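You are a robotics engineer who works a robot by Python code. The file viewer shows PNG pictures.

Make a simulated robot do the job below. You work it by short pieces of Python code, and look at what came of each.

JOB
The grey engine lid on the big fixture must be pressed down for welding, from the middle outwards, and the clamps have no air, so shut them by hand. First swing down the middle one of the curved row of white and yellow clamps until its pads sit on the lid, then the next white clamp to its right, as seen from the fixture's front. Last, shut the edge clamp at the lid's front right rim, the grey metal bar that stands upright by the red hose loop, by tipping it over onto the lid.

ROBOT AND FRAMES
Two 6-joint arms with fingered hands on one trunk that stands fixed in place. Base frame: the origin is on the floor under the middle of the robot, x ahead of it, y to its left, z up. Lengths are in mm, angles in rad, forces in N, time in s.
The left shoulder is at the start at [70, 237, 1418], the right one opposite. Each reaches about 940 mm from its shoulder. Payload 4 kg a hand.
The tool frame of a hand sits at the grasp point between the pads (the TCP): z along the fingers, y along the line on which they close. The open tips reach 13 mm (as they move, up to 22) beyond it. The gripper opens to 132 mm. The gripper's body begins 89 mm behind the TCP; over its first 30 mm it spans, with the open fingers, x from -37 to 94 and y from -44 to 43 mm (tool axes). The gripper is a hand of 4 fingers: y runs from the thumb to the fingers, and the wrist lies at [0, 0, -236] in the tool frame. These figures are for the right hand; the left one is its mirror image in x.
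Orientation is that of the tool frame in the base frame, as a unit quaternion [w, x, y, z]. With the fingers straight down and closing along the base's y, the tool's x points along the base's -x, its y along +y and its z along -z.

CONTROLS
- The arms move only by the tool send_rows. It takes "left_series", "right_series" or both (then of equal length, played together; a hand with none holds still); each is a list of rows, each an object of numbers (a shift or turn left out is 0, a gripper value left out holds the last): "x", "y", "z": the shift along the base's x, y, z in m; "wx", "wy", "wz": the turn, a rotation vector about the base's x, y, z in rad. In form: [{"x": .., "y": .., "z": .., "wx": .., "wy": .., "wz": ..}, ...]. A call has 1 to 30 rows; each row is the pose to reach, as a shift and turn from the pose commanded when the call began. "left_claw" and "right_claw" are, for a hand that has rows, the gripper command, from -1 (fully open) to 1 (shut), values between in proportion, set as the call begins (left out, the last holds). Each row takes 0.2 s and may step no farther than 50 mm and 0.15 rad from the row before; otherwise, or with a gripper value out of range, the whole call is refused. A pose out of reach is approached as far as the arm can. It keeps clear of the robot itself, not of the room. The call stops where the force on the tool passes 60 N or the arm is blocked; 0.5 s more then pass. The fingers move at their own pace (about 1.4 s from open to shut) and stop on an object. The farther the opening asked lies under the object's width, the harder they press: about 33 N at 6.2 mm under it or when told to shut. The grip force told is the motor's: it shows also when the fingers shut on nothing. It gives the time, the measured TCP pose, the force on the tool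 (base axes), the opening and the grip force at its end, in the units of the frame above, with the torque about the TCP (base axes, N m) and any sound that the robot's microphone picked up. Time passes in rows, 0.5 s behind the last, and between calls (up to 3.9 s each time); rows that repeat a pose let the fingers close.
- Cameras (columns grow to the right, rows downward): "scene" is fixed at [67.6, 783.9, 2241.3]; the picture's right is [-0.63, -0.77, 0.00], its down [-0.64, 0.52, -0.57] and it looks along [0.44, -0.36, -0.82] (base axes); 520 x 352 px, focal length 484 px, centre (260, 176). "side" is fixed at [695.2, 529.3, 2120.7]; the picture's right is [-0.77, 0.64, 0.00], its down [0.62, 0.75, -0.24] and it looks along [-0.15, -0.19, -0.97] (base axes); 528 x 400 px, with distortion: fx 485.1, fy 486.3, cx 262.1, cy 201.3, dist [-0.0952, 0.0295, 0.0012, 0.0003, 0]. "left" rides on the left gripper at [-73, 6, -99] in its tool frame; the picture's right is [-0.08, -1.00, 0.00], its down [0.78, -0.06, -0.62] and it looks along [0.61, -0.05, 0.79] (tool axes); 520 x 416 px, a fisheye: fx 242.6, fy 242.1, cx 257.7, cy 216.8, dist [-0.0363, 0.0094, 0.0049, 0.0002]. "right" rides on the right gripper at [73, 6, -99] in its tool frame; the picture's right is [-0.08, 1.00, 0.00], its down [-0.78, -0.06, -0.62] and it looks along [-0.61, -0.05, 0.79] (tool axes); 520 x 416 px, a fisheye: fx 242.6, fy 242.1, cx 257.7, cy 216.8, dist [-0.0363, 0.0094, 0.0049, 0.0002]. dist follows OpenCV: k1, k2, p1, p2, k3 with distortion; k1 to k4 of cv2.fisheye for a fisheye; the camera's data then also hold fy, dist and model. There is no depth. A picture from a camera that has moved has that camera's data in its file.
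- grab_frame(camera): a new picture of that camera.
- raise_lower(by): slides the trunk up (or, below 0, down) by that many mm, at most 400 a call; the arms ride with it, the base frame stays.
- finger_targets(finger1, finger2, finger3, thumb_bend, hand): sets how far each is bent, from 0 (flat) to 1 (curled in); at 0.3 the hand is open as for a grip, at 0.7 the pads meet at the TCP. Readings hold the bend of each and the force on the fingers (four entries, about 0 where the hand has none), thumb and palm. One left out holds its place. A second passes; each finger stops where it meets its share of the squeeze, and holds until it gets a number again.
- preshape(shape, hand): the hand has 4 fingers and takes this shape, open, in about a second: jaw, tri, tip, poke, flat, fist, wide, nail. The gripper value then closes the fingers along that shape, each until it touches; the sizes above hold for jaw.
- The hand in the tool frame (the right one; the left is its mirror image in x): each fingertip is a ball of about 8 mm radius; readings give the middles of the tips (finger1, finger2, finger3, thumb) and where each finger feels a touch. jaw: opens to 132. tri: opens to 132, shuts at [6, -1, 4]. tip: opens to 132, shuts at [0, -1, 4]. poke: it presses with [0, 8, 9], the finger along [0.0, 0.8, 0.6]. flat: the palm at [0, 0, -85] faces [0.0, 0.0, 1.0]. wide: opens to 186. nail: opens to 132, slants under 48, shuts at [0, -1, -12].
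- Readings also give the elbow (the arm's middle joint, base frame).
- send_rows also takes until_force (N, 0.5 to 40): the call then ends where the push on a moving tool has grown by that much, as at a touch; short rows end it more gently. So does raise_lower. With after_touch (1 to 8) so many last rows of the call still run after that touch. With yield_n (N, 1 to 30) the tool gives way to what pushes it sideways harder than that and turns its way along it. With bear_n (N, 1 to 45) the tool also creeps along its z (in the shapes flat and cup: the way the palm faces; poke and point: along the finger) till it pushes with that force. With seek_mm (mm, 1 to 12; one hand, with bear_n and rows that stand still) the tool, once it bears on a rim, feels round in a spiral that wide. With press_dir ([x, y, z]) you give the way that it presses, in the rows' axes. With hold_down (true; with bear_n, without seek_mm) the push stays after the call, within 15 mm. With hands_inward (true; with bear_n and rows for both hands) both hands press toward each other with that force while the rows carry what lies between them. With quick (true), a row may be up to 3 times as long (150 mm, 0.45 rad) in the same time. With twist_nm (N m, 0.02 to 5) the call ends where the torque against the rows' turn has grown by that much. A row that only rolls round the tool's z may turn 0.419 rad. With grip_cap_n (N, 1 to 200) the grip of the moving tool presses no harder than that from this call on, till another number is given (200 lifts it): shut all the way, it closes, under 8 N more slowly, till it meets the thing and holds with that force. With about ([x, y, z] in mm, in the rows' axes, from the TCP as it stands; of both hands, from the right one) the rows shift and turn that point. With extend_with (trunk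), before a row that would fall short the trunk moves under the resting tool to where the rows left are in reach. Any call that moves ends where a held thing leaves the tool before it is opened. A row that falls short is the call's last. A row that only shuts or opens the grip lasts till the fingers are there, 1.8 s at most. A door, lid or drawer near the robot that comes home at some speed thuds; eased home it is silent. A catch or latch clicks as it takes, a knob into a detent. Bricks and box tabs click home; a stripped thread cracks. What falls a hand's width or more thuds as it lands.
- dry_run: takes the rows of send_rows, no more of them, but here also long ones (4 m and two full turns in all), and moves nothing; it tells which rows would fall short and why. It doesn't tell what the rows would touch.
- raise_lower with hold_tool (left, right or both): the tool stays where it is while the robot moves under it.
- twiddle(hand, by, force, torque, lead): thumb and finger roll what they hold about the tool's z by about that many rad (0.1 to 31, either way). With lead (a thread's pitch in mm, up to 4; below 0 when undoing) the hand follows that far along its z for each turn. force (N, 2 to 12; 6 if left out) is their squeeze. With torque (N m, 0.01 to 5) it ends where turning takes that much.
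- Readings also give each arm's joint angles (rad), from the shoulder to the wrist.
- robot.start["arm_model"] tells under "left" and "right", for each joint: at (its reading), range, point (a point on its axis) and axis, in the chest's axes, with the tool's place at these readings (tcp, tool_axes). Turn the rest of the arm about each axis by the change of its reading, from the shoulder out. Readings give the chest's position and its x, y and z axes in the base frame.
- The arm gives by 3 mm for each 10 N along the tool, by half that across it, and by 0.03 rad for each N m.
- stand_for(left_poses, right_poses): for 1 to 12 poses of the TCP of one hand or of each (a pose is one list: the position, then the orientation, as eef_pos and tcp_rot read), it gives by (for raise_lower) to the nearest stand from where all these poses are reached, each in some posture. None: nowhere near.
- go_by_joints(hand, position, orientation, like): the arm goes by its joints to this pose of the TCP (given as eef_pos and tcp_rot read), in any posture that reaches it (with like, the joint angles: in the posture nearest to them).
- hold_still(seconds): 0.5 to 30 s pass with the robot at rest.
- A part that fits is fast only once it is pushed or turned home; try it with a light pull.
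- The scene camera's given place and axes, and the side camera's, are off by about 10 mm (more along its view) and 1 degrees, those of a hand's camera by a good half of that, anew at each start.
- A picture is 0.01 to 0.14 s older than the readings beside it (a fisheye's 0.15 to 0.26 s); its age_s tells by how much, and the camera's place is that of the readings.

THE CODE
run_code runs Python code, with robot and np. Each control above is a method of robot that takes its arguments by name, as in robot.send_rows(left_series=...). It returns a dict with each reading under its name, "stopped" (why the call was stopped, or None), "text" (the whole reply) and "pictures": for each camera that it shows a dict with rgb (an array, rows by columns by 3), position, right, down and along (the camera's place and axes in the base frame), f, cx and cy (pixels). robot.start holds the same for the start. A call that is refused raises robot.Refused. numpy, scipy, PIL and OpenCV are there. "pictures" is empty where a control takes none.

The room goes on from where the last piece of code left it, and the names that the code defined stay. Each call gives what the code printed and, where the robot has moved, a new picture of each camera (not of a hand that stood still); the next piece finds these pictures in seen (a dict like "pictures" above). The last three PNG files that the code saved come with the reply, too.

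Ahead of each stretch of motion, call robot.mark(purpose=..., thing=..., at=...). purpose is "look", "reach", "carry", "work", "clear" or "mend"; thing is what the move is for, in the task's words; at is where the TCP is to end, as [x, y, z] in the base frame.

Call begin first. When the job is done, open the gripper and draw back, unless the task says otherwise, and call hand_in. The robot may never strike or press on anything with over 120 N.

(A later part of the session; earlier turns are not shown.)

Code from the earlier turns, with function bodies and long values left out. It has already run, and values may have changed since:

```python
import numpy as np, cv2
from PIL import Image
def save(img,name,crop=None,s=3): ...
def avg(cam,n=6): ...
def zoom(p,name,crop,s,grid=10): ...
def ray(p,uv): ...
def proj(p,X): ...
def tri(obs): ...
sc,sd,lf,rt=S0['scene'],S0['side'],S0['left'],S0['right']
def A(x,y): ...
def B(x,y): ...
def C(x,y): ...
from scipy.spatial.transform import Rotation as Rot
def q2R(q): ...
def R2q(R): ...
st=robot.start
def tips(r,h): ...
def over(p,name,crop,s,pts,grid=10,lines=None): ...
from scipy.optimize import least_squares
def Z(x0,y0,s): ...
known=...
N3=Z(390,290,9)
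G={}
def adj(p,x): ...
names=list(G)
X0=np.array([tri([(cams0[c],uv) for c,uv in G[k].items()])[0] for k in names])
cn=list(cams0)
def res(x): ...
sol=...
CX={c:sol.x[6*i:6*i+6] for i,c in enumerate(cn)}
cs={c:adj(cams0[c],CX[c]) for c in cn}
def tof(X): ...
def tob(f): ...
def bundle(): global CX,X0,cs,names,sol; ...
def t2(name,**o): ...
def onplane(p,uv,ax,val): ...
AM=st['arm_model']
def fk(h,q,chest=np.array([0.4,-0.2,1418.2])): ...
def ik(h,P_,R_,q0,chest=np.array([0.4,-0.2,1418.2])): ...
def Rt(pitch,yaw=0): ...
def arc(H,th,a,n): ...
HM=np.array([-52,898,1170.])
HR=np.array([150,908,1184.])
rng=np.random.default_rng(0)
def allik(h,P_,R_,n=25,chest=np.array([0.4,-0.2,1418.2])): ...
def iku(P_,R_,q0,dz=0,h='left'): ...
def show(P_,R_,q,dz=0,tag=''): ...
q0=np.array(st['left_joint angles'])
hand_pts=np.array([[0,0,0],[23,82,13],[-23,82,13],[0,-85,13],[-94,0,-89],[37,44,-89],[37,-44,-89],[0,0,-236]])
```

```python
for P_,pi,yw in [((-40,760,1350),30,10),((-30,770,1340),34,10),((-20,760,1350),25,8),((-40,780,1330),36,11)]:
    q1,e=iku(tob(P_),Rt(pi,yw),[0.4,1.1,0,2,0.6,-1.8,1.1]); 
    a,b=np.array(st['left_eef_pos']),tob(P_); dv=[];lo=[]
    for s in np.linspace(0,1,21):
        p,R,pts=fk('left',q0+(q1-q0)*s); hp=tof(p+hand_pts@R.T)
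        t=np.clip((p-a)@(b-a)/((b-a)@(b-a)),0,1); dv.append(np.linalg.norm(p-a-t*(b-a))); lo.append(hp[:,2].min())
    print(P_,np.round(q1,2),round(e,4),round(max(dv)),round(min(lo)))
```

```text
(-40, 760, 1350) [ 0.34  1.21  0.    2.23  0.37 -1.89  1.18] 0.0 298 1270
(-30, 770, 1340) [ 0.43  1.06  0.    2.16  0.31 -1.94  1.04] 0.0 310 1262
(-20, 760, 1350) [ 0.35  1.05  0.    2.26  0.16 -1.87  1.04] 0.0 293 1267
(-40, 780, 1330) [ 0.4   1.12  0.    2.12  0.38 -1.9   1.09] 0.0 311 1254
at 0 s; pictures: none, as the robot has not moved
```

```python
P_=np.array([-40,765,1345.]);R_=Rt(32,10)
q1,e=iku(tob(P_),R_,[0.4,1.1,0,2,0.6,-1.8,1.1]); print(np.round(q1,2),e)
robot.mark(purpose='reach',thing='middle clamp',at=tob(P_).tolist())
try:
    r=robot.go_by_joints(hand='left',position=tob(P_).tolist(),orientation=R2q(R_),like=q1.tolist())
    print(r['text'])
except robot.Refused as ex: print('refused',ex)
```

```text
[ 0.36  1.2   0.    2.21  0.39 -1.89  1.16] 2.5224929304164116e-15
t: 6.1
left_eef_pos: [512.9, 570.9, 1345.6]
left_tcp_rot: [0.147, 0.263, 0.834, 0.462]
left_force: [-0.5, -0.7, 0.2]
left_ft_torque: [0.01, -0.03, 0.02]
left_grip_width: 131.9
left_grasp_force: 0.1
left_shape: jaw
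left_bend: [0.3, 0.3, 0.3, 0.3]
left_finger forces: [0.0, 0.1, 0.0, 0.1, 0.1, 0.0]
left_fingertips: [[-22.9, 74.6, 4.6], [-0.1, 73.9, 5.3], [23.7, 74.4, 5.3], [0.0, -75.7, 3.9]]
left_joint angles: [-0.042, 1.941, 0.0, 2.204, 0.824, -1.433, 1.782]
left_elbow: [105.9, 572.6, 1546.6]
right_eef_pos: [699.5, -236.7, 1110.3]
right_tcp_rot: [0.0, 0.0, 1.0, 0.0]
right_force: [0.3, 0.1, -0.8]
right_ft_torque: [0.02, 0.0, -0.01]
right_grip_width: 131.9
right_grasp_force: 0.1
right_shape: jaw
right_bend: [0.3, 0.3, 0.3, 0.3]
right_finger forces: [0.0, 0.0, 0.1, 0.0, 0.0, 0.0]
right_fingertips: [[23.6, 74.0, 5.2], [0.1, 73.9, 4.8], [-23.2, 73.4, 4.6], [-0.3, -75.2, 4.2]]
right_joint angles: [0.935, 0.0, 0.0, 1.075, 0.0, -2.011, -1.571]
right_elbow: [378.4, -234.6, 1230.4]
trunk travel left (down, up): [-901.0, 39.0]
chest position: [0.3, 0.1, 1418.2]
chest axes: [[1.0, 0.0001, -0.0003], [-0.0001, 1.0, -0.0003], [0.0003, 0.0003, 1.0]]
at 6 s; pictures: scene, left, side
```

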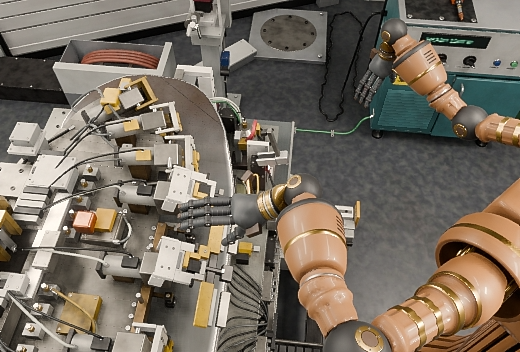

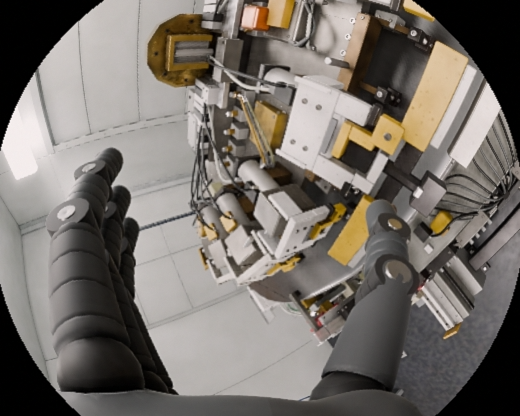

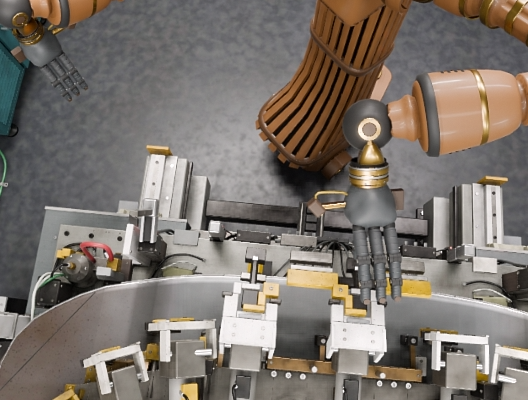

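```python
S1={c:avg(c,4) for c in ['scene','side','left']}
r1=r
zoom(S1['left'],'a.png',(250,0,520,290),5)
zoom(S1['scene'],'b.png',(205,95,315,215),10)
T1=tips(r,'left')
a=over(adj(S1['scene'],CX['scene']),'c.png',(160,180,260,260),7,T1); b=over(adj(S1['side'],CX['side']),'c.png',(330,235,430,315),7,T1)
Image.fromarray(np.hstack([a,b])).save('c.png')
```

```text
at 6 s; pictures: a.png, b.png, c.png
```

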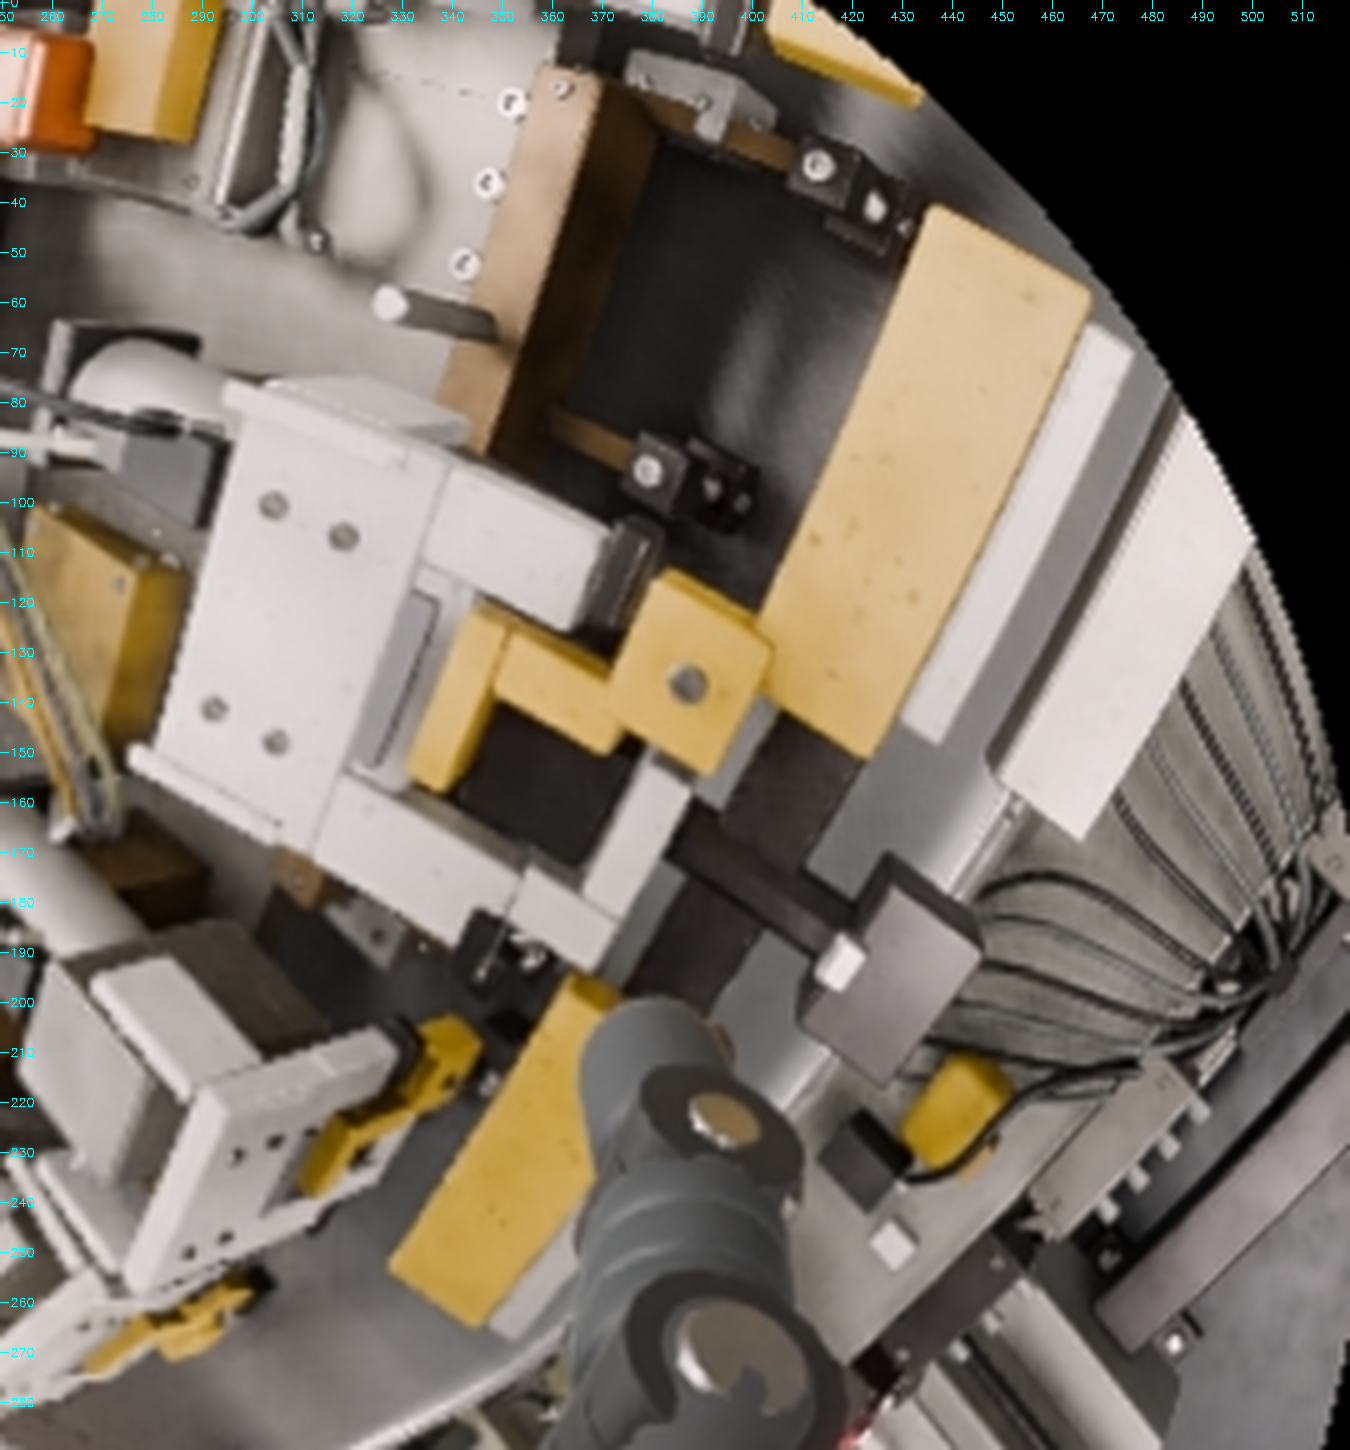

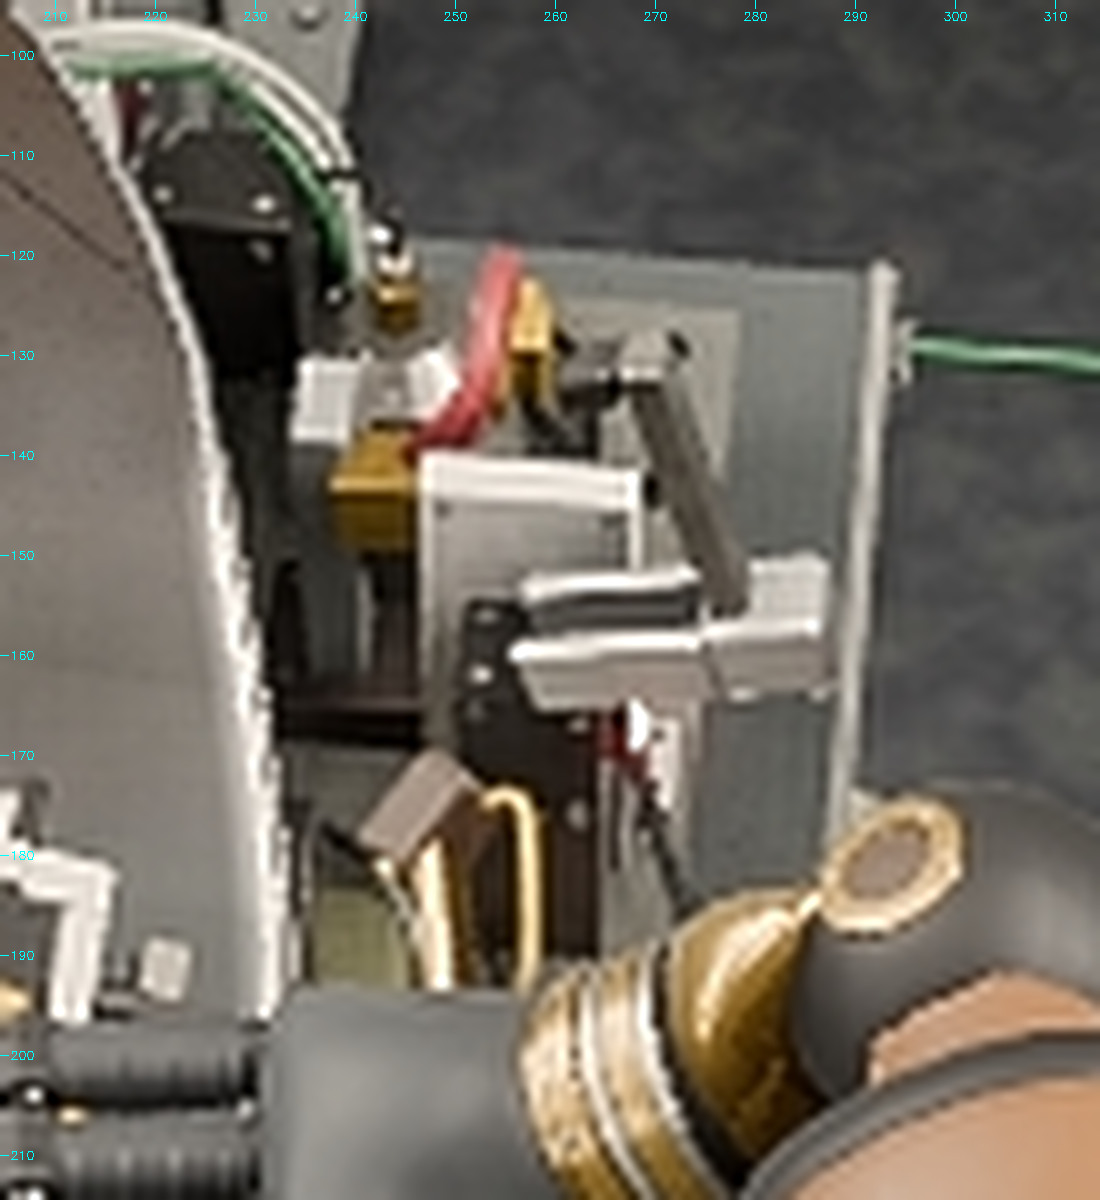

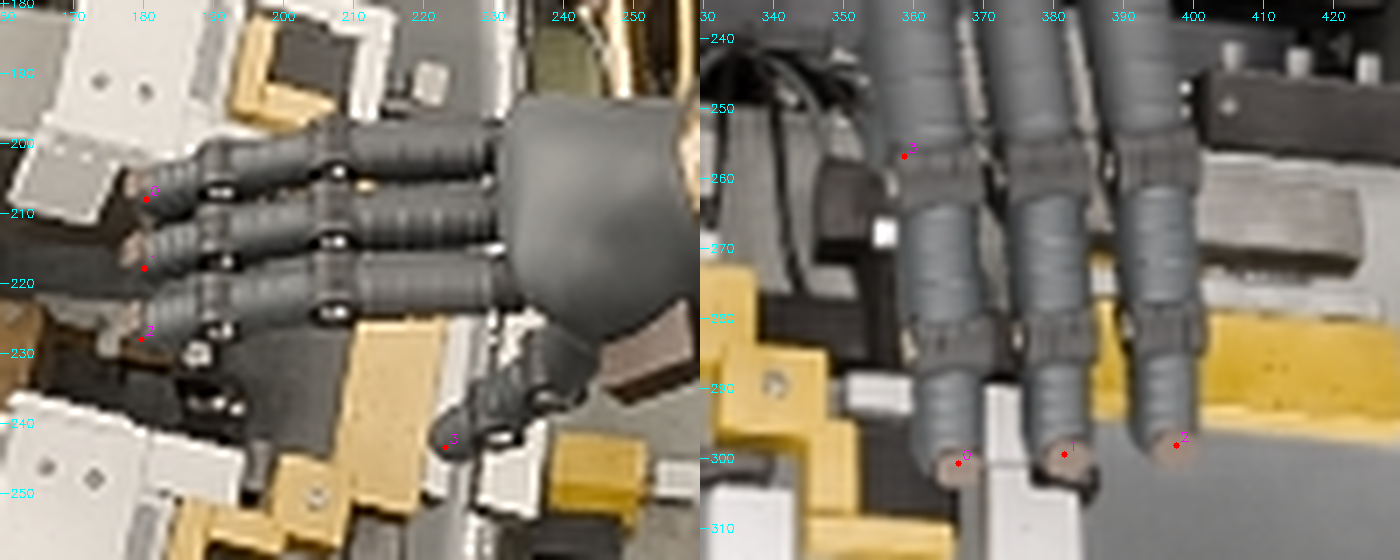

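```python
def adjh(p,x):
    # mount error in the camera's own axes
    q=dict(p); Cm=np.stack([p['right'],p['down'],p['along']],1)
    q['position']=p['position']+Cm@x[:3]; C2=Cm@Rot.from_rotvec(x[3:6]).as_matrix()
    q['right'],q['down'],q['along']=C2.T; return q
views={'scene':('scene',sc),'side':('side',sd),'left':('left',lf),'right':('right',rt),'l1':('left',S1['left'])}
L1=Z(250,0,5); z5=Z(160,180,7); z6=Z(330,235,7)
known+=[('scene',T1[0],z5(145,190)),('scene',T1[1],z5(143,257)),('scene',T1[2],z5(140,327)),('scene',T1[3],z5(452,440)),
 ('side',T1[0],z6(252,458)),('side',T1[1],z6(360,450)),('side',T1[2],z6(468,440))]
for k,uv in {'M yscrew':(688,684),'M white tip':(840,962),'M scr2':(343,537),'M scrA':(273,505),'M scrB':(276,743),'M scrC':(214,709),'b6':(512,103),'b7':(488,184),
  'ypadR outer near':(1090,297),'ypadL outer far':(388,1270),'ypadL outer near':(478,1327)}.items(): G[k]['l1']=L1(*uv)
G['b8']={'side':B(617,910),'l1':L1(464,264)}
G['pin2']={'side':B(686,864),'l1':L1(389,302),'scene':A(268,683)}
G['bolt1']={'side':B(739,695),'l1':L1(647,469)}
G['bolt0']={'scene':A(547,563),'l1':L1(818,164)}
G['M tip near L']=dict(scene=A(848,917),side=B(998,205),left=C(725,307),l1=L1(882,1087))
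G['M tip near R']=dict(scene=A(862,815),side=B(886,197),left=C(812,207),l1=L1(980,950))
def getc(v,x):
    c,p=views[v]; i=cn.index(c); return (adj if i<2 else adjh)(p,x[6*i:6*i+6])
def res(x):
    cs={v:getc(v,x) for v in views}
    X=x[24:].reshape(-1,3); r=[]
    for i,c in enumerate(cn):
        s=1 if i<2 else .55
        r+=list(x[6*i:6*i+3]/(8*s))+list(x[6*i+3:6*i+6]/(0.012*s))
    for c,P_,uv in known: r+=list((proj(cs[c],P_)[0]-uv)/0.8)
    for k,P_ in zip(names,X):
        for c,uv in G[k].items(): r+=list((proj(cs[c],P_)[0]-uv)/0.5)
    return np.array(r)
def bundle(verbose=True):
    global names,X0,sol,CX,cs,PT
    names=list(G)
    X0=np.array([tri([(views[c][1],uv) for c,uv in G[k].items()])[0] for k in names])
    sol=least_squares(res,np.r_[np.zeros(24),X0.ravel()],loss='soft_l1',x_scale=np.r_[np.tile([1,1,1,.001,.001,.001],4),np.ones(X0.size)])
    print(np.round(sol.x[:24].reshape(4,6),4).tolist())
    CX={c:sol.x[6*i:6*i+6] for i,c in enumerate(cn)}
    cs={v:getc(v,sol.x) for v in views}; PT={}
    for k,P_ in zip(names,sol.x[24:].reshape(-1,3)):
        PT[k]=tof(P_)
        if verbose: print(f'{k:18s}',np.round(tof(P_)),[np.round(proj(cs[c],P_)[0]-uv,1).tolist() for c,uv in G[k].items()])
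bundle()
print([ (c,np.round(proj(cs[c],P_)[0]-uv,1).tolist()) for c,P_,uv in known])
t2('yblock near R',side=B(797,358),l1=L1(770,650))
t2('yblock near L',side=B(887,360),l1=L1(705,775))
t2('yblock far R',side=B(795,430),l1=L1(657,582))
t2('white cross R near',side=B(907,380),l1=L1(690,790))
t2('white cross L far',side=B(1008,417),l1=L1(583,890))
t2('white arm near L',side=B(1060,393),l1=L1(590,968))
t2('yL corner far R',side=B(873,540),l1=L1(470,615))
t2('yL end L',side=B(996,510),l1=L1(447,790))
t2('plate front L',side=B(1108,603),l1=L1(310,850))
t2('plate front R',side=B(786,582),l1=L1(447,465))
t2('ypadR inner near',side=B(829,290),l1=L1(868,758))
t2('ypadR outer far',side=B(522,357),l1=L1(930,207))
t2('gpadR inner near',side=B(797,168),l1=L1(1082,838))
t2('LN plate top R',side=N3(420,395),l1=L1(225,1105))
t2('LN plate top L',side=N3(880,430),l1=L1(150,1290))
```

```text
[[-10.8761, 12.4181, 24.7247, -0.0084, 0.004, 0.0048], [-0.6071, -0.2214, 3.1983, -0.0106, 0.0021, 0.0002], [4.6969, 0.7653, 2.3821, -0.005, 0.0174, 0.0055], [-1.2183, -1.5952, 1.0843, 0.0006, -0.0022, -0.0024]]
M yscrew           [ -19.  782. 1194.] [[0.1, -0.2], [-0.2, 0.1], [0.4, 0.6], [-0.4, -0.0]]
M white tip        [ -53.  735. 1166.] [[-0.3, -0.3], [0.0, 0.3], [0.3, 0.1], [-0.0, 0.1]]
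M scr2             [ -28.  856. 1210.] [[0.1, 0.1], [-0.1, 0.0], [-0.0, 0.0]]
M scrA             [ -28.  872. 1216.] [[0.1, 0.1], [-0.2, 0.0], [-0.0, 0.1]]
M scrB             [ -80.  856. 1210.] [[0.1, 0.2], [-0.1, -0.0], [-0.1, -0.0]]
M scrC             [ -80.  871. 1216.] [[0.0, -0.0], [-0.0, 0.1], [0.0, 0.1]]
R yscrew           [ 113.  792. 1205.] [[-0.0, 0.0], [-0.0, -0.0]]
R white tip        [ 149.  734. 1175.] [[0.1, -0.0], [0.0, 0.0]]
R scr              [ 172.  883. 1231.] [[0.0, -0.0], [0.0, 0.0]]
R scr2             [ 173.  867. 1226.] [[-0.1, 0.0], [-0.0, -0.1]]
R scr3             [ 121.  866. 1224.] [[0.1, -0.0], [0.0, 0.1]]
R scr4             [ 121.  882. 1229.] [[0.1, -0.0], [0.0, 0.1]]
pin                [-122.  935. 1128.] [[-0.1, 0.0], [-0.0, -0.0]]
b3                 [-129.  955. 1076.] [[-0.0, 0.0], [-0.0, -0.0]]
b4                 [-159.  955. 1076.] [[-0.0, 0.0], [-0.0, -0.0]]
b5                 [-189.  955. 1077.] [[-0.1, 0.0], [-0.0, -0.1]]
b6                 [  90.  955. 1077.] [[-0.0, 0.0], [0.2, 0.1], [0.1, -0.2]]
b7                 [  60.  956. 1076.] [[0.1, 0.1], [0.2, 0.0], [0.0, -0.2]]
ypadL outer far    [-197.  778. 1185.] [[0.5, 0.1], [1.1, -0.6], [-0.5, -0.1], [0.1, -1.1]]
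ypadL outer near   [-194.  748. 1177.] [[0.2, 0.1], [-1.0, 0.6], [-0.1, 0.1], [-0.0, 0.2]]
ypadL inner near   [ -94.  749. 1178.] [[0.1, -0.0], [0.4, -0.0], [0.1, -0.2]]
ypadL inner far    [ -94.  780. 1184.] [[-0.0, 0.2], [0.8, -0.3], [0.0, -1.2]]
ypadR outer near   [  83.  750. 1177.] [[-0.3, 0.3], [0.4, -0.1], [0.2, -0.2]]
gpadL outer near   [-186.  709. 1163.] [[-0.1, 0.1], [-0.6, 0.1], [-0.0, 0.4]]
gpadL inner near   [-105.  710. 1162.] [[-0.3, -0.1], [0.1, -0.0], [0.1, 0.1]]
gpadR outer near   [  80.  711. 1163.] [[-0.1, 0.0], [-0.0, -0.0]]
M box back L       [ -82.  932. 1174.] [[-0.1, 0.0], [-0.0, -0.1]]
R box back L       [ 120.  943. 1187.] [[-0.3, 0.0], [-0.0, -0.2]]
R box back R       [ 174.  945. 1186.] [[-0.5, 0.1], [-0.1, -0.3]]
N1 box back R      [ 264.  967. 1232.] [[0.0, -0.0], [0.0, 0.0]]
N1 box front R     [ 272.  906. 1230.] [[-0.4, 0.1], [-0.1, -0.2]]
N2 box front R     [ 376.  969. 1242.] [[-0.2, 0.0], [-0.0, -0.1]]
seam               [ 485.  829. 1087.] [[1.2, -0.2], [0.1, 0.4]]
hose end           [297. 706. 843.] [[0.4, -0.4], [0.3, 0.3], [-0.1, -0.0]]
plate corner       [786. 594. 781.] [[-0.0, 0.0], [-0.0, -0.0]]
plate hole         [682. 672. 839.] [[-0.7, 0.2], [-0.1, -0.4]]
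b8                 [  30.  956. 1076.] [[0.0, 0.0], [0.0, -0.0]]
pin2               [  12.  941. 1122.] [[0.0, 2.7], [0.1, 0.4], [1.2, -1.0]]
bolt1              [  -9.  881. 1055.] [[-0.0, -0.0], [-0.0, 0.0]]
bolt0              [ 106.  864. 1053.] [[-0.1, -0.1], [0.0, 0.0]]
M tip near L       [ -72.  713. 1155.] [[-0.1, -0.1], [-0.2, -0.0], [-0.2, 0.3], [0.1, -0.1]]
M tip near R       [ -34.  713. 1154.] [[-0.3, 0.1], [-0.3, -0.0], [-0.0, -0.1], [0.1, 0.2]]
[('scene', [0.6, -1.1]), ('scene', [-0.0, -0.6]), ('scene', [-0.2, -0.2]), ('scene', [1.1, 0.0]), ('scene', [0.8, 0.1]), ('scene', [0.7, 0.2]), ('side', [0.5, -0.1]), ('side', [-0.6, -0.3]), ('side', [-0.5, -0.1]), ('side', [-0.6, -0.2]), ('side', [-0.1, 0.1]), ('side', [0.3, -0.2]), ('scene', [0.3, 0.1]), ('scene', [0.2, 0.3]), ('scene', [0.2, 0.5]), ('scene', [-1.1, 0.0]), ('side', [0.1, 0.2]), ('side', [-0.1, 0.2]), ('side', [0.5, 0.4])]
yblock near R          [  -5.  773. 1187.] [[0.3, -0.0], [0.2, -0.6]]
yblock near L          [ -32.  771. 1191.] [[-0.0, 0.0], [-0.0, 0.1]]
yblock far R           [  -5.  796. 1193.] [[0.3, -0.0], [0.2, -0.6]]
white cross R near     [ -41.  776. 1181.] [[-0.1, 0.1], [-0.0, 0.1]]
white cross L far      [ -73.  785. 1184.] [[-0.1, 0.1], [-0.0, 0.2]]
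white arm near L       [ -90.  776. 1179.] [[-0.4, 0.3], [0.0, 0.9]]
yL corner far R        [ -31.  828. 1199.] [[0.4, -0.1], [0.2, -0.8]]
yL end L               [ -67.  816. 1201.] [[-0.2, 0.1], [-0.0, 0.4]]
plate front L          [-103.  841. 1203.] [[-0.5, 0.3], [-0.0, 0.8]]
plate front R          [  -4.  843. 1202.] [[0.4, -0.0], [0.2, -0.8]]
ypadR inner near       [ -14.  749. 1177.] [[-0.4, 0.1], [-0.2, 0.7]]
ypadR outer far        [  83.  780. 1181.] [[-0.1, -0.1], [-0.3, 0.2]]
gpadR inner near       [  -2.  709. 1164.] [[-0.8, 0.2], [-0.5, 1.6]]
LN plate top R         [-207.  848. 1185.] [[-0.5, 0.5], [0.1, 0.8]]
LN plate top L         [-308.  847. 1182.] [[-0.4, 0.5], [0.1, 0.6]]
at 6 s; pictures: none, as the robot has not moved
```

```python
HM=np.array([-54,894,1168.]);HR=np.array([148,905,1182.])
qn=np.array(r1['left_joint angles'])
def jpath(qa,qb,n=9):
    for s in np.linspace(0,1,n):
        p,R,pts=fk('left',qa+(qb-qa)*s); hp=tof(p+hand_pts@R.T)
        print('  ',round(s,2),np.round(tof(p)),'lowest',np.round(hp[np.argmin(hp[:,2])]),'elbow',np.round(tof(pts[3])))
Pp=np.array([-40,772,1295.]);Rp=Rt(43,12)
qp,e=iku(tob(Pp),Rp,[0.4,1.1,0,2,0.6,-1.8,1.1]); print(np.round(qp,2),e); jpath(qn,qp)
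q=qp
for th,pi,yw,n in [(20,48,13,90),(20,48,13,68),(30,46,13,68),(40,43,12,68),(55,37,10,68),(70,31,8,68),(90,25,6,68)]:
    P_=arc(HM,th,100,n);P_[0]=-40
    q=show(P_,Rt(pi,yw),q,tag=str((th,pi)))
```

```text
[ 0.37  1.12  0.    2.09  0.48 -1.92  1.14] 2.5726651028793113e-15
   0.0 [ -40.  765. 1345.] lowest [ -34.  732. 1266.] elbow [-328.  479. 1547.]
   0.12 [ -50.  771. 1345.] lowest [ -43.  738. 1266.] elbow [-341.  482. 1513.]
   0.25 [ -57.  776. 1343.] lowest [ -50.  742. 1264.] elbow [-348.  486. 1479.]
   0.38 [ -63.  779. 1338.] lowest [ -54.  744. 1260.] elbow [-350.  490. 1444.]
   0.5 [ -65.  781. 1332.] lowest [ -56.  745. 1254.] elbow [-347.  493. 1409.]
   0.62 [ -64.  781. 1324.] lowest [ -54.  743. 1247.] elbow [-339.  497. 1375.]
   0.75 [ -60.  780. 1314.] lowest [ -50.  739. 1239.] elbow [-325.  500. 1342.]
   0.88 [ -52.  777. 1305.] lowest [ -42.  733. 1231.] elbow [-307.  503. 1311.]
   1.0 [ -40.  772. 1295.] lowest [ -30.  725. 1224.] elbow [-284.  506. 1283.]
(20, 48) [ -40.  769. 1218.] [ 0.22  1.1   0.    2.06  0.49 -1.82  1.23] 0.0 elbow [-297.  489. 1267.]
(20, 48) [ -40.  777. 1198.] [ 0.19  1.07  0.    2.03  0.45 -1.77  1.21] 0.0 elbow [-295.  483. 1254.]
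(30, 46) [ -40.  773. 1177.] [ 0.13  1.04  0.    2.04  0.37 -1.73  1.24] 0.0 elbow [-299.  473. 1243.]
(40, 43) [ -40.  774. 1156.] [ 0.05  1.01  0.    2.05  0.28 -1.66  1.25] 0.0 elbow [-304.  461. 1231.]
(55, 37) [ -40.  781. 1125.] [-0.04  0.94  0.    2.03  0.09 -1.53  1.25] 0.0 elbow [-306.  438. 1206.]
(70, 31) [ -40.  796. 1097.] [-0.09  0.85  0.    1.96 -0.1  -1.37  1.24] 0.0 elbow [-301.  415. 1181.]
(90, 25) [ -40.  826. 1068.] [-0.08  0.76  0.    1.82 -0.28 -1.16  1.24] 0.0 elbow [-285.  398. 1156.]
at 6 s; pictures: none, as the robot has not moved
```

```python
robot.mark(purpose='reach',thing='middle clamp',at=tob(Pp).tolist())
try:
    r=robot.go_by_joints(hand='left',position=tob(Pp).tolist(),orientation=R2q(Rp),like=qp.tolist())
    print(r['text'])
except robot.Refused as ex: print('refused',ex)
```

```text
t: 8.9
left_eef_pos: [518.0, 574.0, 1296.0]
left_tcp_rot: [0.111, 0.261, 0.879, 0.382]
left_force: [-0.1, -0.1, 0.1]
left_ft_torque: [0.01, 0.03, -0.02]
left_grip_width: 131.9
left_grasp_force: 0.1
left_shape: jaw
left_bend: [0.3, 0.3, 0.3, 0.3]
left_finger forces: [0.1, 0.0, 0.0, 0.0, 0.0, 0.1]
left_fingertips: [[-22.9, 74.6, 4.6], [-0.1, 73.9, 5.3], [23.7, 74.4, 5.3], [0.0, -75.7, 3.9]]
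left_joint angles: [0.379, 1.105, 0.0, 2.093, 0.466, -1.927, 1.127]
left_elbow: [157.9, 557.1, 1281.2]
right_eef_pos: [699.3, -236.5, 1110.2]
right_tcp_rot: [0.0, 0.0, 1.0, 0.0]
right_force: [-0.3, -0.2, -0.3]
right_ft_torque: [-0.02, -0.01, 0.0]
right_grip_width: 131.9
right_grasp_force: 0.1
right_shape: jaw
right_bend: [0.3, 0.3, 0.3, 0.3]
right_finger forces: [0.0, 0.1, 0.0, 0.0, 0.0, 0.1]
right_fingertips: [[23.6, 74.0, 5.2], [0.1, 73.9, 4.8], [-23.2, 73.4, 4.6], [-0.3, -75.2, 4.2]]
right_joint angles: [0.932, 0.0, 0.0, 1.075, 0.0, -2.007, -1.571]
right_elbow: [375.6, -235.9, 1231.1]
trunk travel left (down, up): [-901.0, 39.0]
chest position: [0.6, 0.2, 1419.7]
chest axes: [[1.0, 0.0002, -0.0003], [-0.0002, 1.0, -0.0001], [0.0003, 0.0001, 1.0]]
at 9 s; pictures: scene, left, side
```

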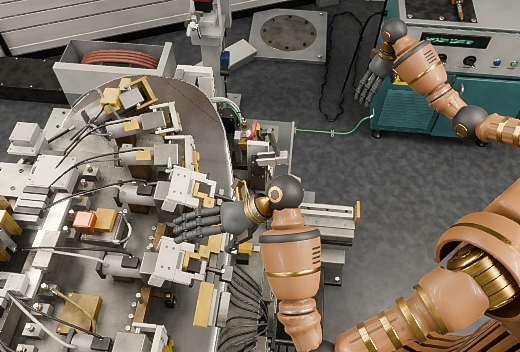

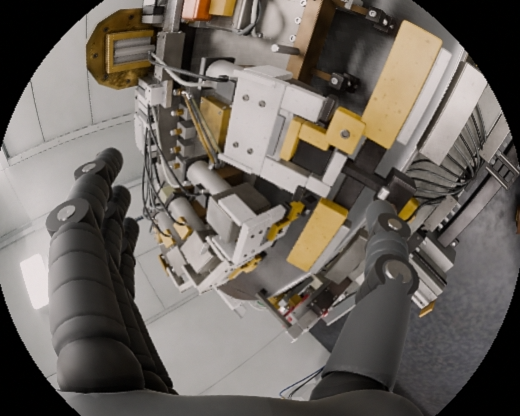

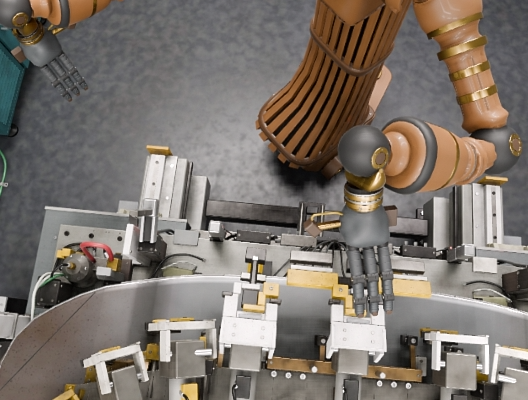

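```python
cmdP=tob(Pp).copy(); cmdR=Rp.copy()
def rows_to(poses):
    out=[]
    for P_,R_ in poses:
        d=(tob(P_)-cmdP)/1000; w=Rot.from_matrix(R_@cmdR.T).as_rotvec()
        out.append(dict(x=float(d[0]),y=float(d[1]),z=float(d[2]),wx=float(w[0]),wy=float(w[1]),wz=float(w[2])))
    return out
def brief(r):
    R=q2R(r['left_tcp_rot']); z=tof(R[:,2])
    print('t',r['t'],'stopped',r['stopped'],'tcp',np.round(tof(r['left_eef_pos']),1),'pitch',round(np.degrees(np.arcsin(-z[2])),1),'yaw',round(np.degrees(np.arctan2(-z[0],z[1])),1),'F',np.round(tof(r['left_force']),1),'ff',r['left_finger forces'],'q',r['left_joint angles'])
    print('   tips',r['left_fingertips'],'chest',r['chest position'])
    ex=[l for l in r['text'].split('\n') if not l.startswith(('left_','right_','t:','chest','trunk'))]
    if ex: print('   ',ex)
def go(poses,**kw):
    global cmdP,cmdR
    r=robot.send_rows(left_series=rows_to(poses),**kw)
    if r['stopped'] is None and not any(k in kw for k in('yield_n','bear_n')): cmdP=tob(poses[-1][0]); cmdR=poses[-1][1]
    else: cmdP=np.array(r['left_eef_pos'],float); cmdR=q2R(r['left_tcp_rot'])
    brief(r); return r
from scipy.spatial.transform import Slerp
def line(Pa,Ra,Pb,Rb,n,ease=True):
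    sl=Slerp([0,1],Rot.from_matrix([Ra,Rb])); out=[]
    for i in range(1,n+1):
        s=i/n
        if ease: s=0.5*s+0.5*(3*s*s-2*s**3)
        out.append((np.array(Pa)+(np.array(Pb)-Pa)*s,sl(min(s,1)).as_matrix()))
    return out
def Mpose(th,dn=0):
    s=(th-20)/70
    P_=arc(HM,th,92+9*s,76.5+dn);P_[0]=-20
    return P_,Rt(50-25*s,9-5*s)
q=np.array(r['left_joint angles'])
for th,dn in [(20,16),(20,0),(35,0),(50,0),(70,0),(90,0)]: q=show(*Mpose(th,dn),q)
Pa,Ra=Mpose(20,14)
ap=line(Pp,Rp,Pa,Ra,8)
print(robot.dry_run(left_series=rows_to(ap+[Mpose(t) for t in range(20,96,5)]))['text'])
```

```text
[ -20.  776. 1223.] [ 0.31  1.01  0.    2.01  0.47 -1.84  1.09] 0.0 elbow [-271.  493. 1247.]
 [ -20.  781. 1208.] [ 0.28  1.    0.    1.99  0.45 -1.8   1.08] 0.0 elbow [-271.  489. 1240.]
 [ -20.  773. 1177.] [ 0.13  1.    0.    2.06  0.33 -1.69  1.16] 0.0 elbow [-290.  470. 1230.]
 [ -20.  774. 1144.] [ 0.02  0.94  0.    2.06  0.16 -1.57  1.18] 0.0 elbow [-296.  446. 1207.]
 [ -20.  788. 1102.] [-0.06  0.81  0.    1.99 -0.09 -1.38  1.17] 0.0 elbow [-290.  413. 1171.]
 [ -20.  818. 1067.] [-0.07  0.71  0.    1.84 -0.3  -1.15  1.19] 0.0 elbow [-273.  390. 1144.]
every row is in reach
left fingertips at the last pose, as now bent (base frame): [[610.0, 609.0, 1126.0], [593.0, 624.0, 1126.0], [575.0, 639.0, 1126.0], [553.0, 579.0, 989.0]]
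at 9 s; pictures: scene, side
```

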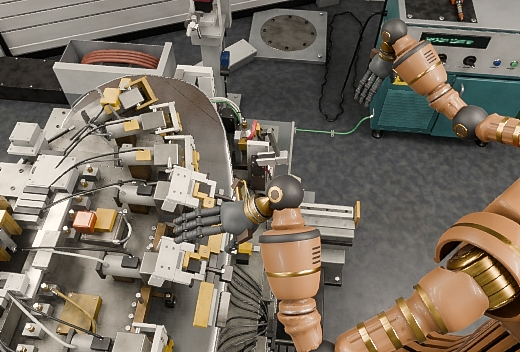

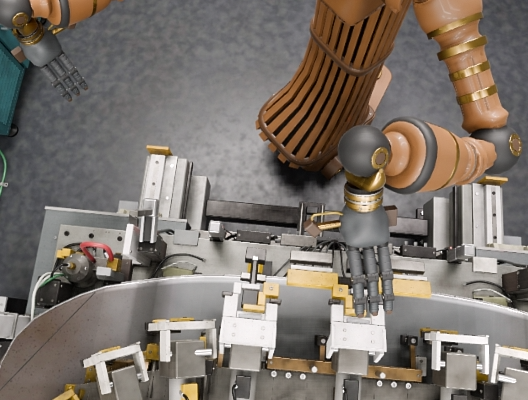

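```python
robot.mark(purpose='reach',thing='middle clamp',at=tob(Pa).tolist())
r=go(ap,left_claw=1.0)
robot.mark(purpose='work',thing='middle clamp',at=tob(Mpose(45)[0]).tolist())
r=go([Mpose(20,7)]+[Mpose(t) for t in np.arange(20,45.1,2.5)],until_force=25)
```

```text
t 10.9 stopped None tcp [ -20.9  777.  1222.6] pitch 50.0 yaw 9.0 F [-0.2 -0.1 -0.7] ff [0.0, 0.0, 0.0, 0.1, 0.0, 0.0] q [0.304, 1.009, 0.0, 2.011, 0.468, -1.834, 1.082]
   tips [[-23.2, 49.6, 4.6], [-0.3, 50.5, 4.7], [23.2, 50.2, 4.4], [0.1, -56.7, 3.5]] chest [0.6, 0.3, 1419.7]
    ["left joints allow a turn about the tool's z of: [4.014, -1.92]"]
t 14.2 stopped None tcp [ -19.5  772.9 1154.4] pitch 41.0 yaw 7.7 F [ 0.1 -1.6  0. ] ff [0.0, 1.5, 0.0, 0.0, 2.0, 0.0] q [0.058, 0.953, 0.0, 2.065, 0.213, -1.618, 1.168]
   tips [[-22.4, 3.1, 4.6], [0.1, 3.8, 3.9], [22.8, 2.9, 4.5], [-0.1, -34.0, 2.3]] chest [0.6, 0.1, 1419.7]
    ["left joints allow a turn about the tool's z of: [4.189, -1.745]"]
at 14 s; pictures: scene, left, side
```

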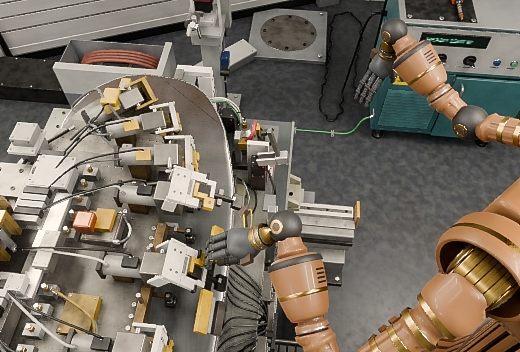

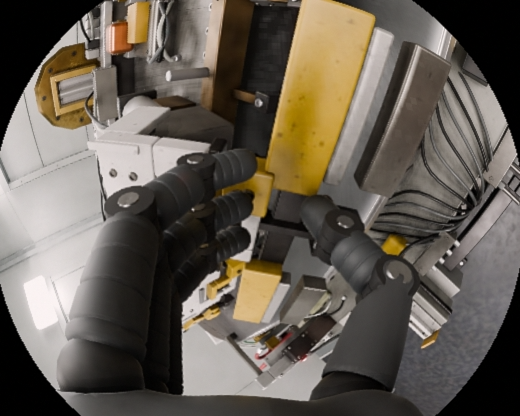

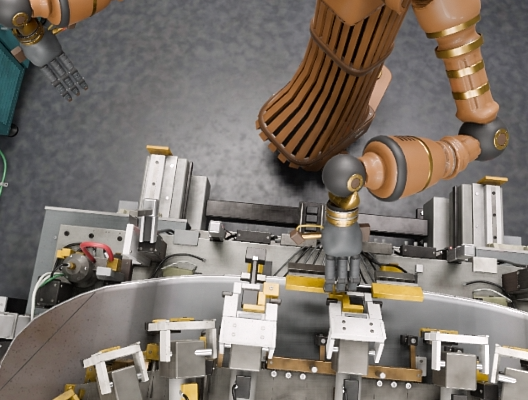

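```python
print(r['text'])
def snap(n=3,cams=('scene','side','left')):
    out={}
    for c in cams:
        p=avg(c,n); out[c]=(adj if c in('scene','side') else adjh)(p,CX[c])
    return out
S2=snap()
zoom(S2['left'],'a.png',(150,100,400,340),5)
zoom(S2['scene'],'b.png',(130,205,260,340),8)
zoom(S2['side'],'c.png',(280,240,440,380),7)
```

```text
t: 14.2
left_eef_pos: [532.7, 560.3, 1154.4]
left_tcp_rot: [0.132, 0.293, 0.862, 0.393]
left_force: [-1.0, -1.2, 0.0]
left_ft_torque: [-0.01, 0.02, 0.01]
left_grip_width: 23.8
left_grasp_force: 8.8
left_shape: jaw
left_bend: [0.72, 0.72, 0.72, 0.54]
left_finger forces: [0.0, 1.5, 0.0, 0.0, 2.0, 0.0]
left_fingertips: [[-22.4, 3.1, 4.6], [0.1, 3.8, 3.9], [22.8, 2.9, 4.5], [-0.1, -34.0, 2.3]]
left_touch: [-, [-4.6, 2.1, 12.7], -, [-5.3, -37.8, 13.0]]
left_joint angles: [0.058, 0.953, 0.0, 2.065, 0.213, -1.618, 1.168]
left_elbow: [112.1, 529.6, 1212.7]
right_eef_pos: [699.3, -236.7, 1110.2]
right_tcp_rot: [0.0, 0.0, 1.0, 0.0]
right_force: [0.1, 0.4, -0.4]
right_ft_torque: [0.01, -0.01, 0.01]
right_grip_width: 131.9
right_grasp_force: 0.0
right_shape: jaw
right_bend: [0.3, 0.3, 0.3, 0.3]
right_finger forces: [0.0, 0.1, 0.0, 0.0, 0.1, 0.0]
right_fingertips: [[23.6, 74.0, 5.2], [0.1, 73.9, 4.8], [-23.2, 73.4, 4.6], [-0.3, -75.2, 4.2]]
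right_joint angles: [0.932, 0.0, 0.0, 1.075, 0.0, -2.007, -1.571]
right_elbow: [379.4, -238.5, 1230.3]
left joints allow a turn about the tool's z of: [4.189, -1.745]
trunk travel left (down, up): [-901.0, 39.0]
chest position: [0.6, 0.1, 1419.7]
chest axes: [[1.0, 0.0002, -0.0003], [-0.0002, 1.0, 0.0001], [0.0003, -0.0001, 1.0]]
at 14 s; pictures: a.png, b.png, c.png
```

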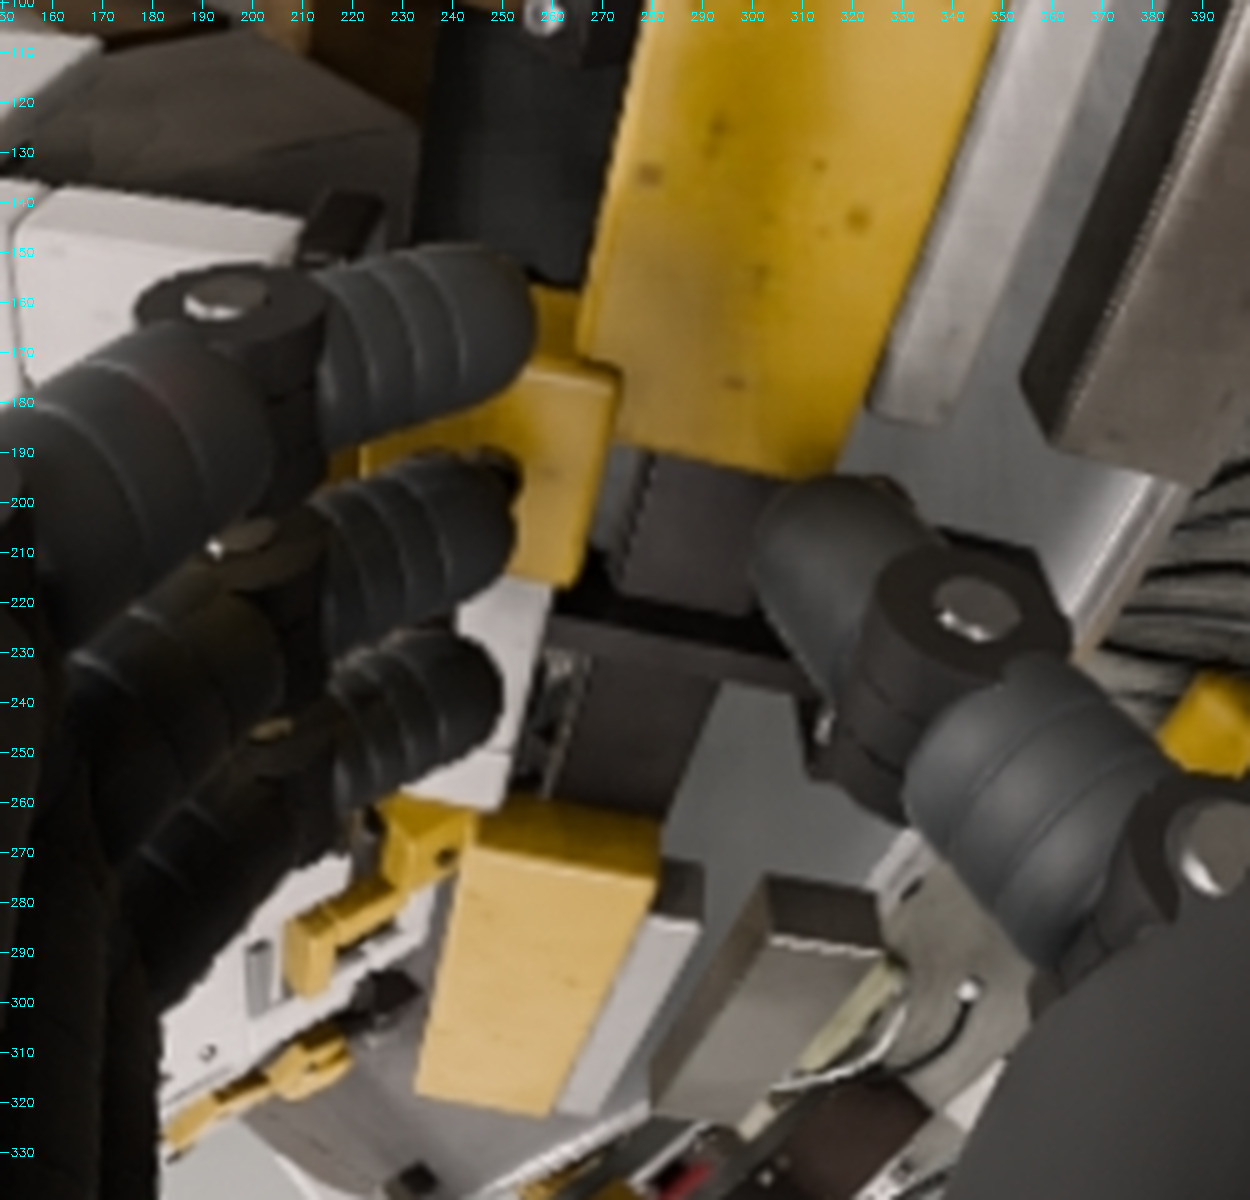

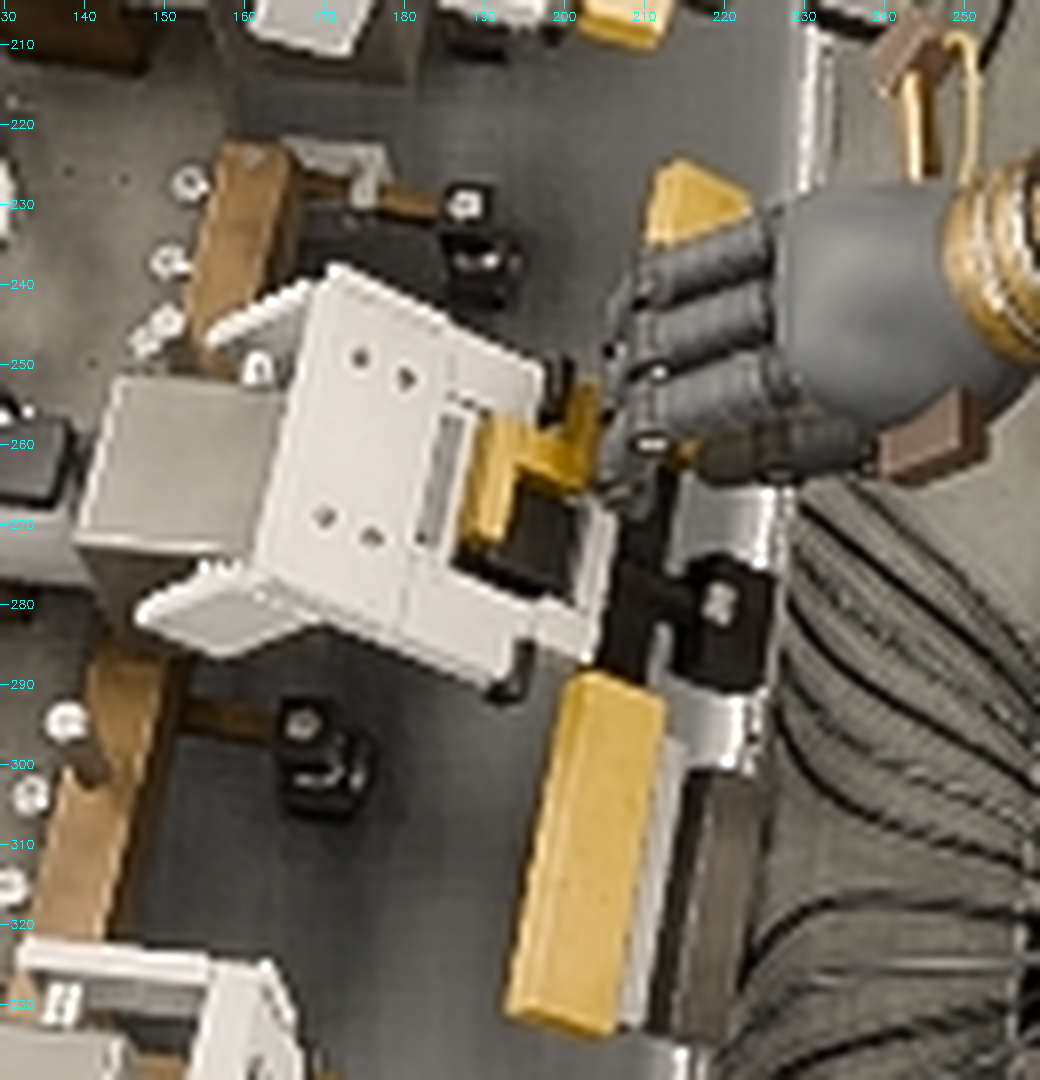

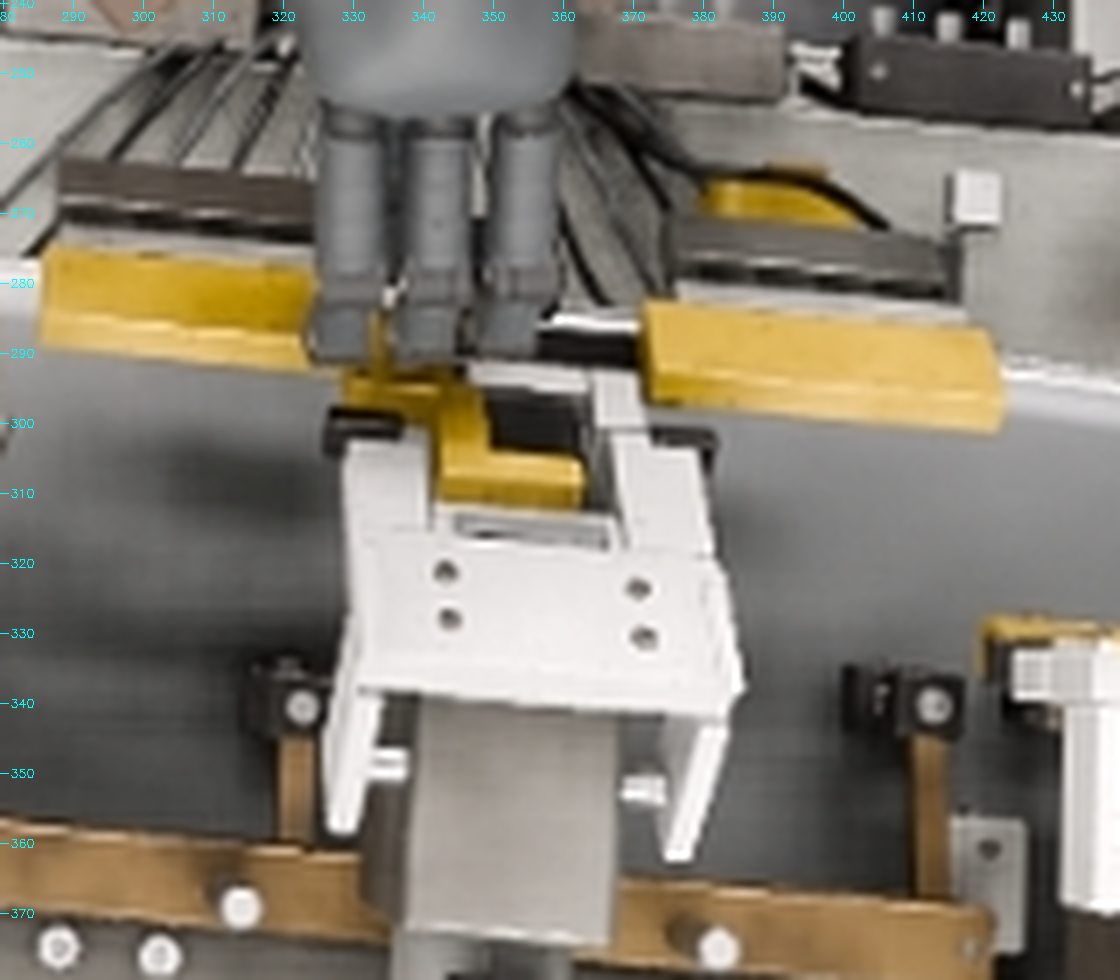

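```python
cs['l2']=S2['left']
b2=Z(130,205,8);c2=Z(280,240,7)
now={'M scrA':t2('A',scene=b2(360,357),side=c2(450,618)),'M scr2':t2('2',scene=b2(406,378),side=c2(446,571)),'M scrB':t2('B',scene=b2(372,536),side=c2(638,587)),'M scrC':t2('C',scene=b2(325,517),side=c2(645,637)),
'ypadL outer far':t2('pad',scene=b2(508,1010),side=c2(1002,393)),'ypadL outer near':t2('pad n',scene=b2(612,1030),side=c2(990,333)),'ypadL inner near':t2('pad in',scene=b2(665,705),side=c2(648,300))}
t2('pinR',scene=b2(258,368),side=c2(388,763))
def rot2(p,H,d):
    t=np.radians(d); v=p[1]-H[0]; z=p[2]-H[1]
    return np.array([H[0]+v*np.cos(t)-z*np.sin(t),H[1]+v*np.sin(t)+z*np.cos(t)])
s=least_squares(lambda x:np.concatenate([rot2(PT[k],x[:2],x[2])-now[k][1:] for k in now]),[894,1168,25]); print(s.x,np.round(s.fun,1))
```

```text
A                      [ -29.  853. 1206.] [[0.1, -0.0], [0.0, 0.2]]
2                      [ -28.  840. 1194.] [[0.0, -0.0], [0.0, 0.1]]
B                      [ -80.  840. 1194.] [[0.1, -0.0], [0.0, 0.2]]
C                      [ -80.  853. 1205.] [[-0.0, 0.0], [-0.0, 0.0]]
pad                    [-196.  779. 1140.] [[2.0, -0.5], [0.8, 2.3]]
pad n                  [-196.  755. 1123.] [[-0.3, 0.1], [-0.1, -0.2]]
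pad in                 [ -95.  755. 1120.] [[0.1, -0.0], [0.0, 0.1]]
pinR                   [ -20.  892. 1171.] [[-0.0, 0.0], [-0.0, 0.0]]
[ 887.71471127 1164.8486388    23.25296181] [ 0.2  0.1  0.2  0.3  0.3 -0.2 -0.1  0.4 -0.2 -0.6 -0.4 -1.6  0.   1.7]
at 14 s; pictures: none, as the robot has not moved
```

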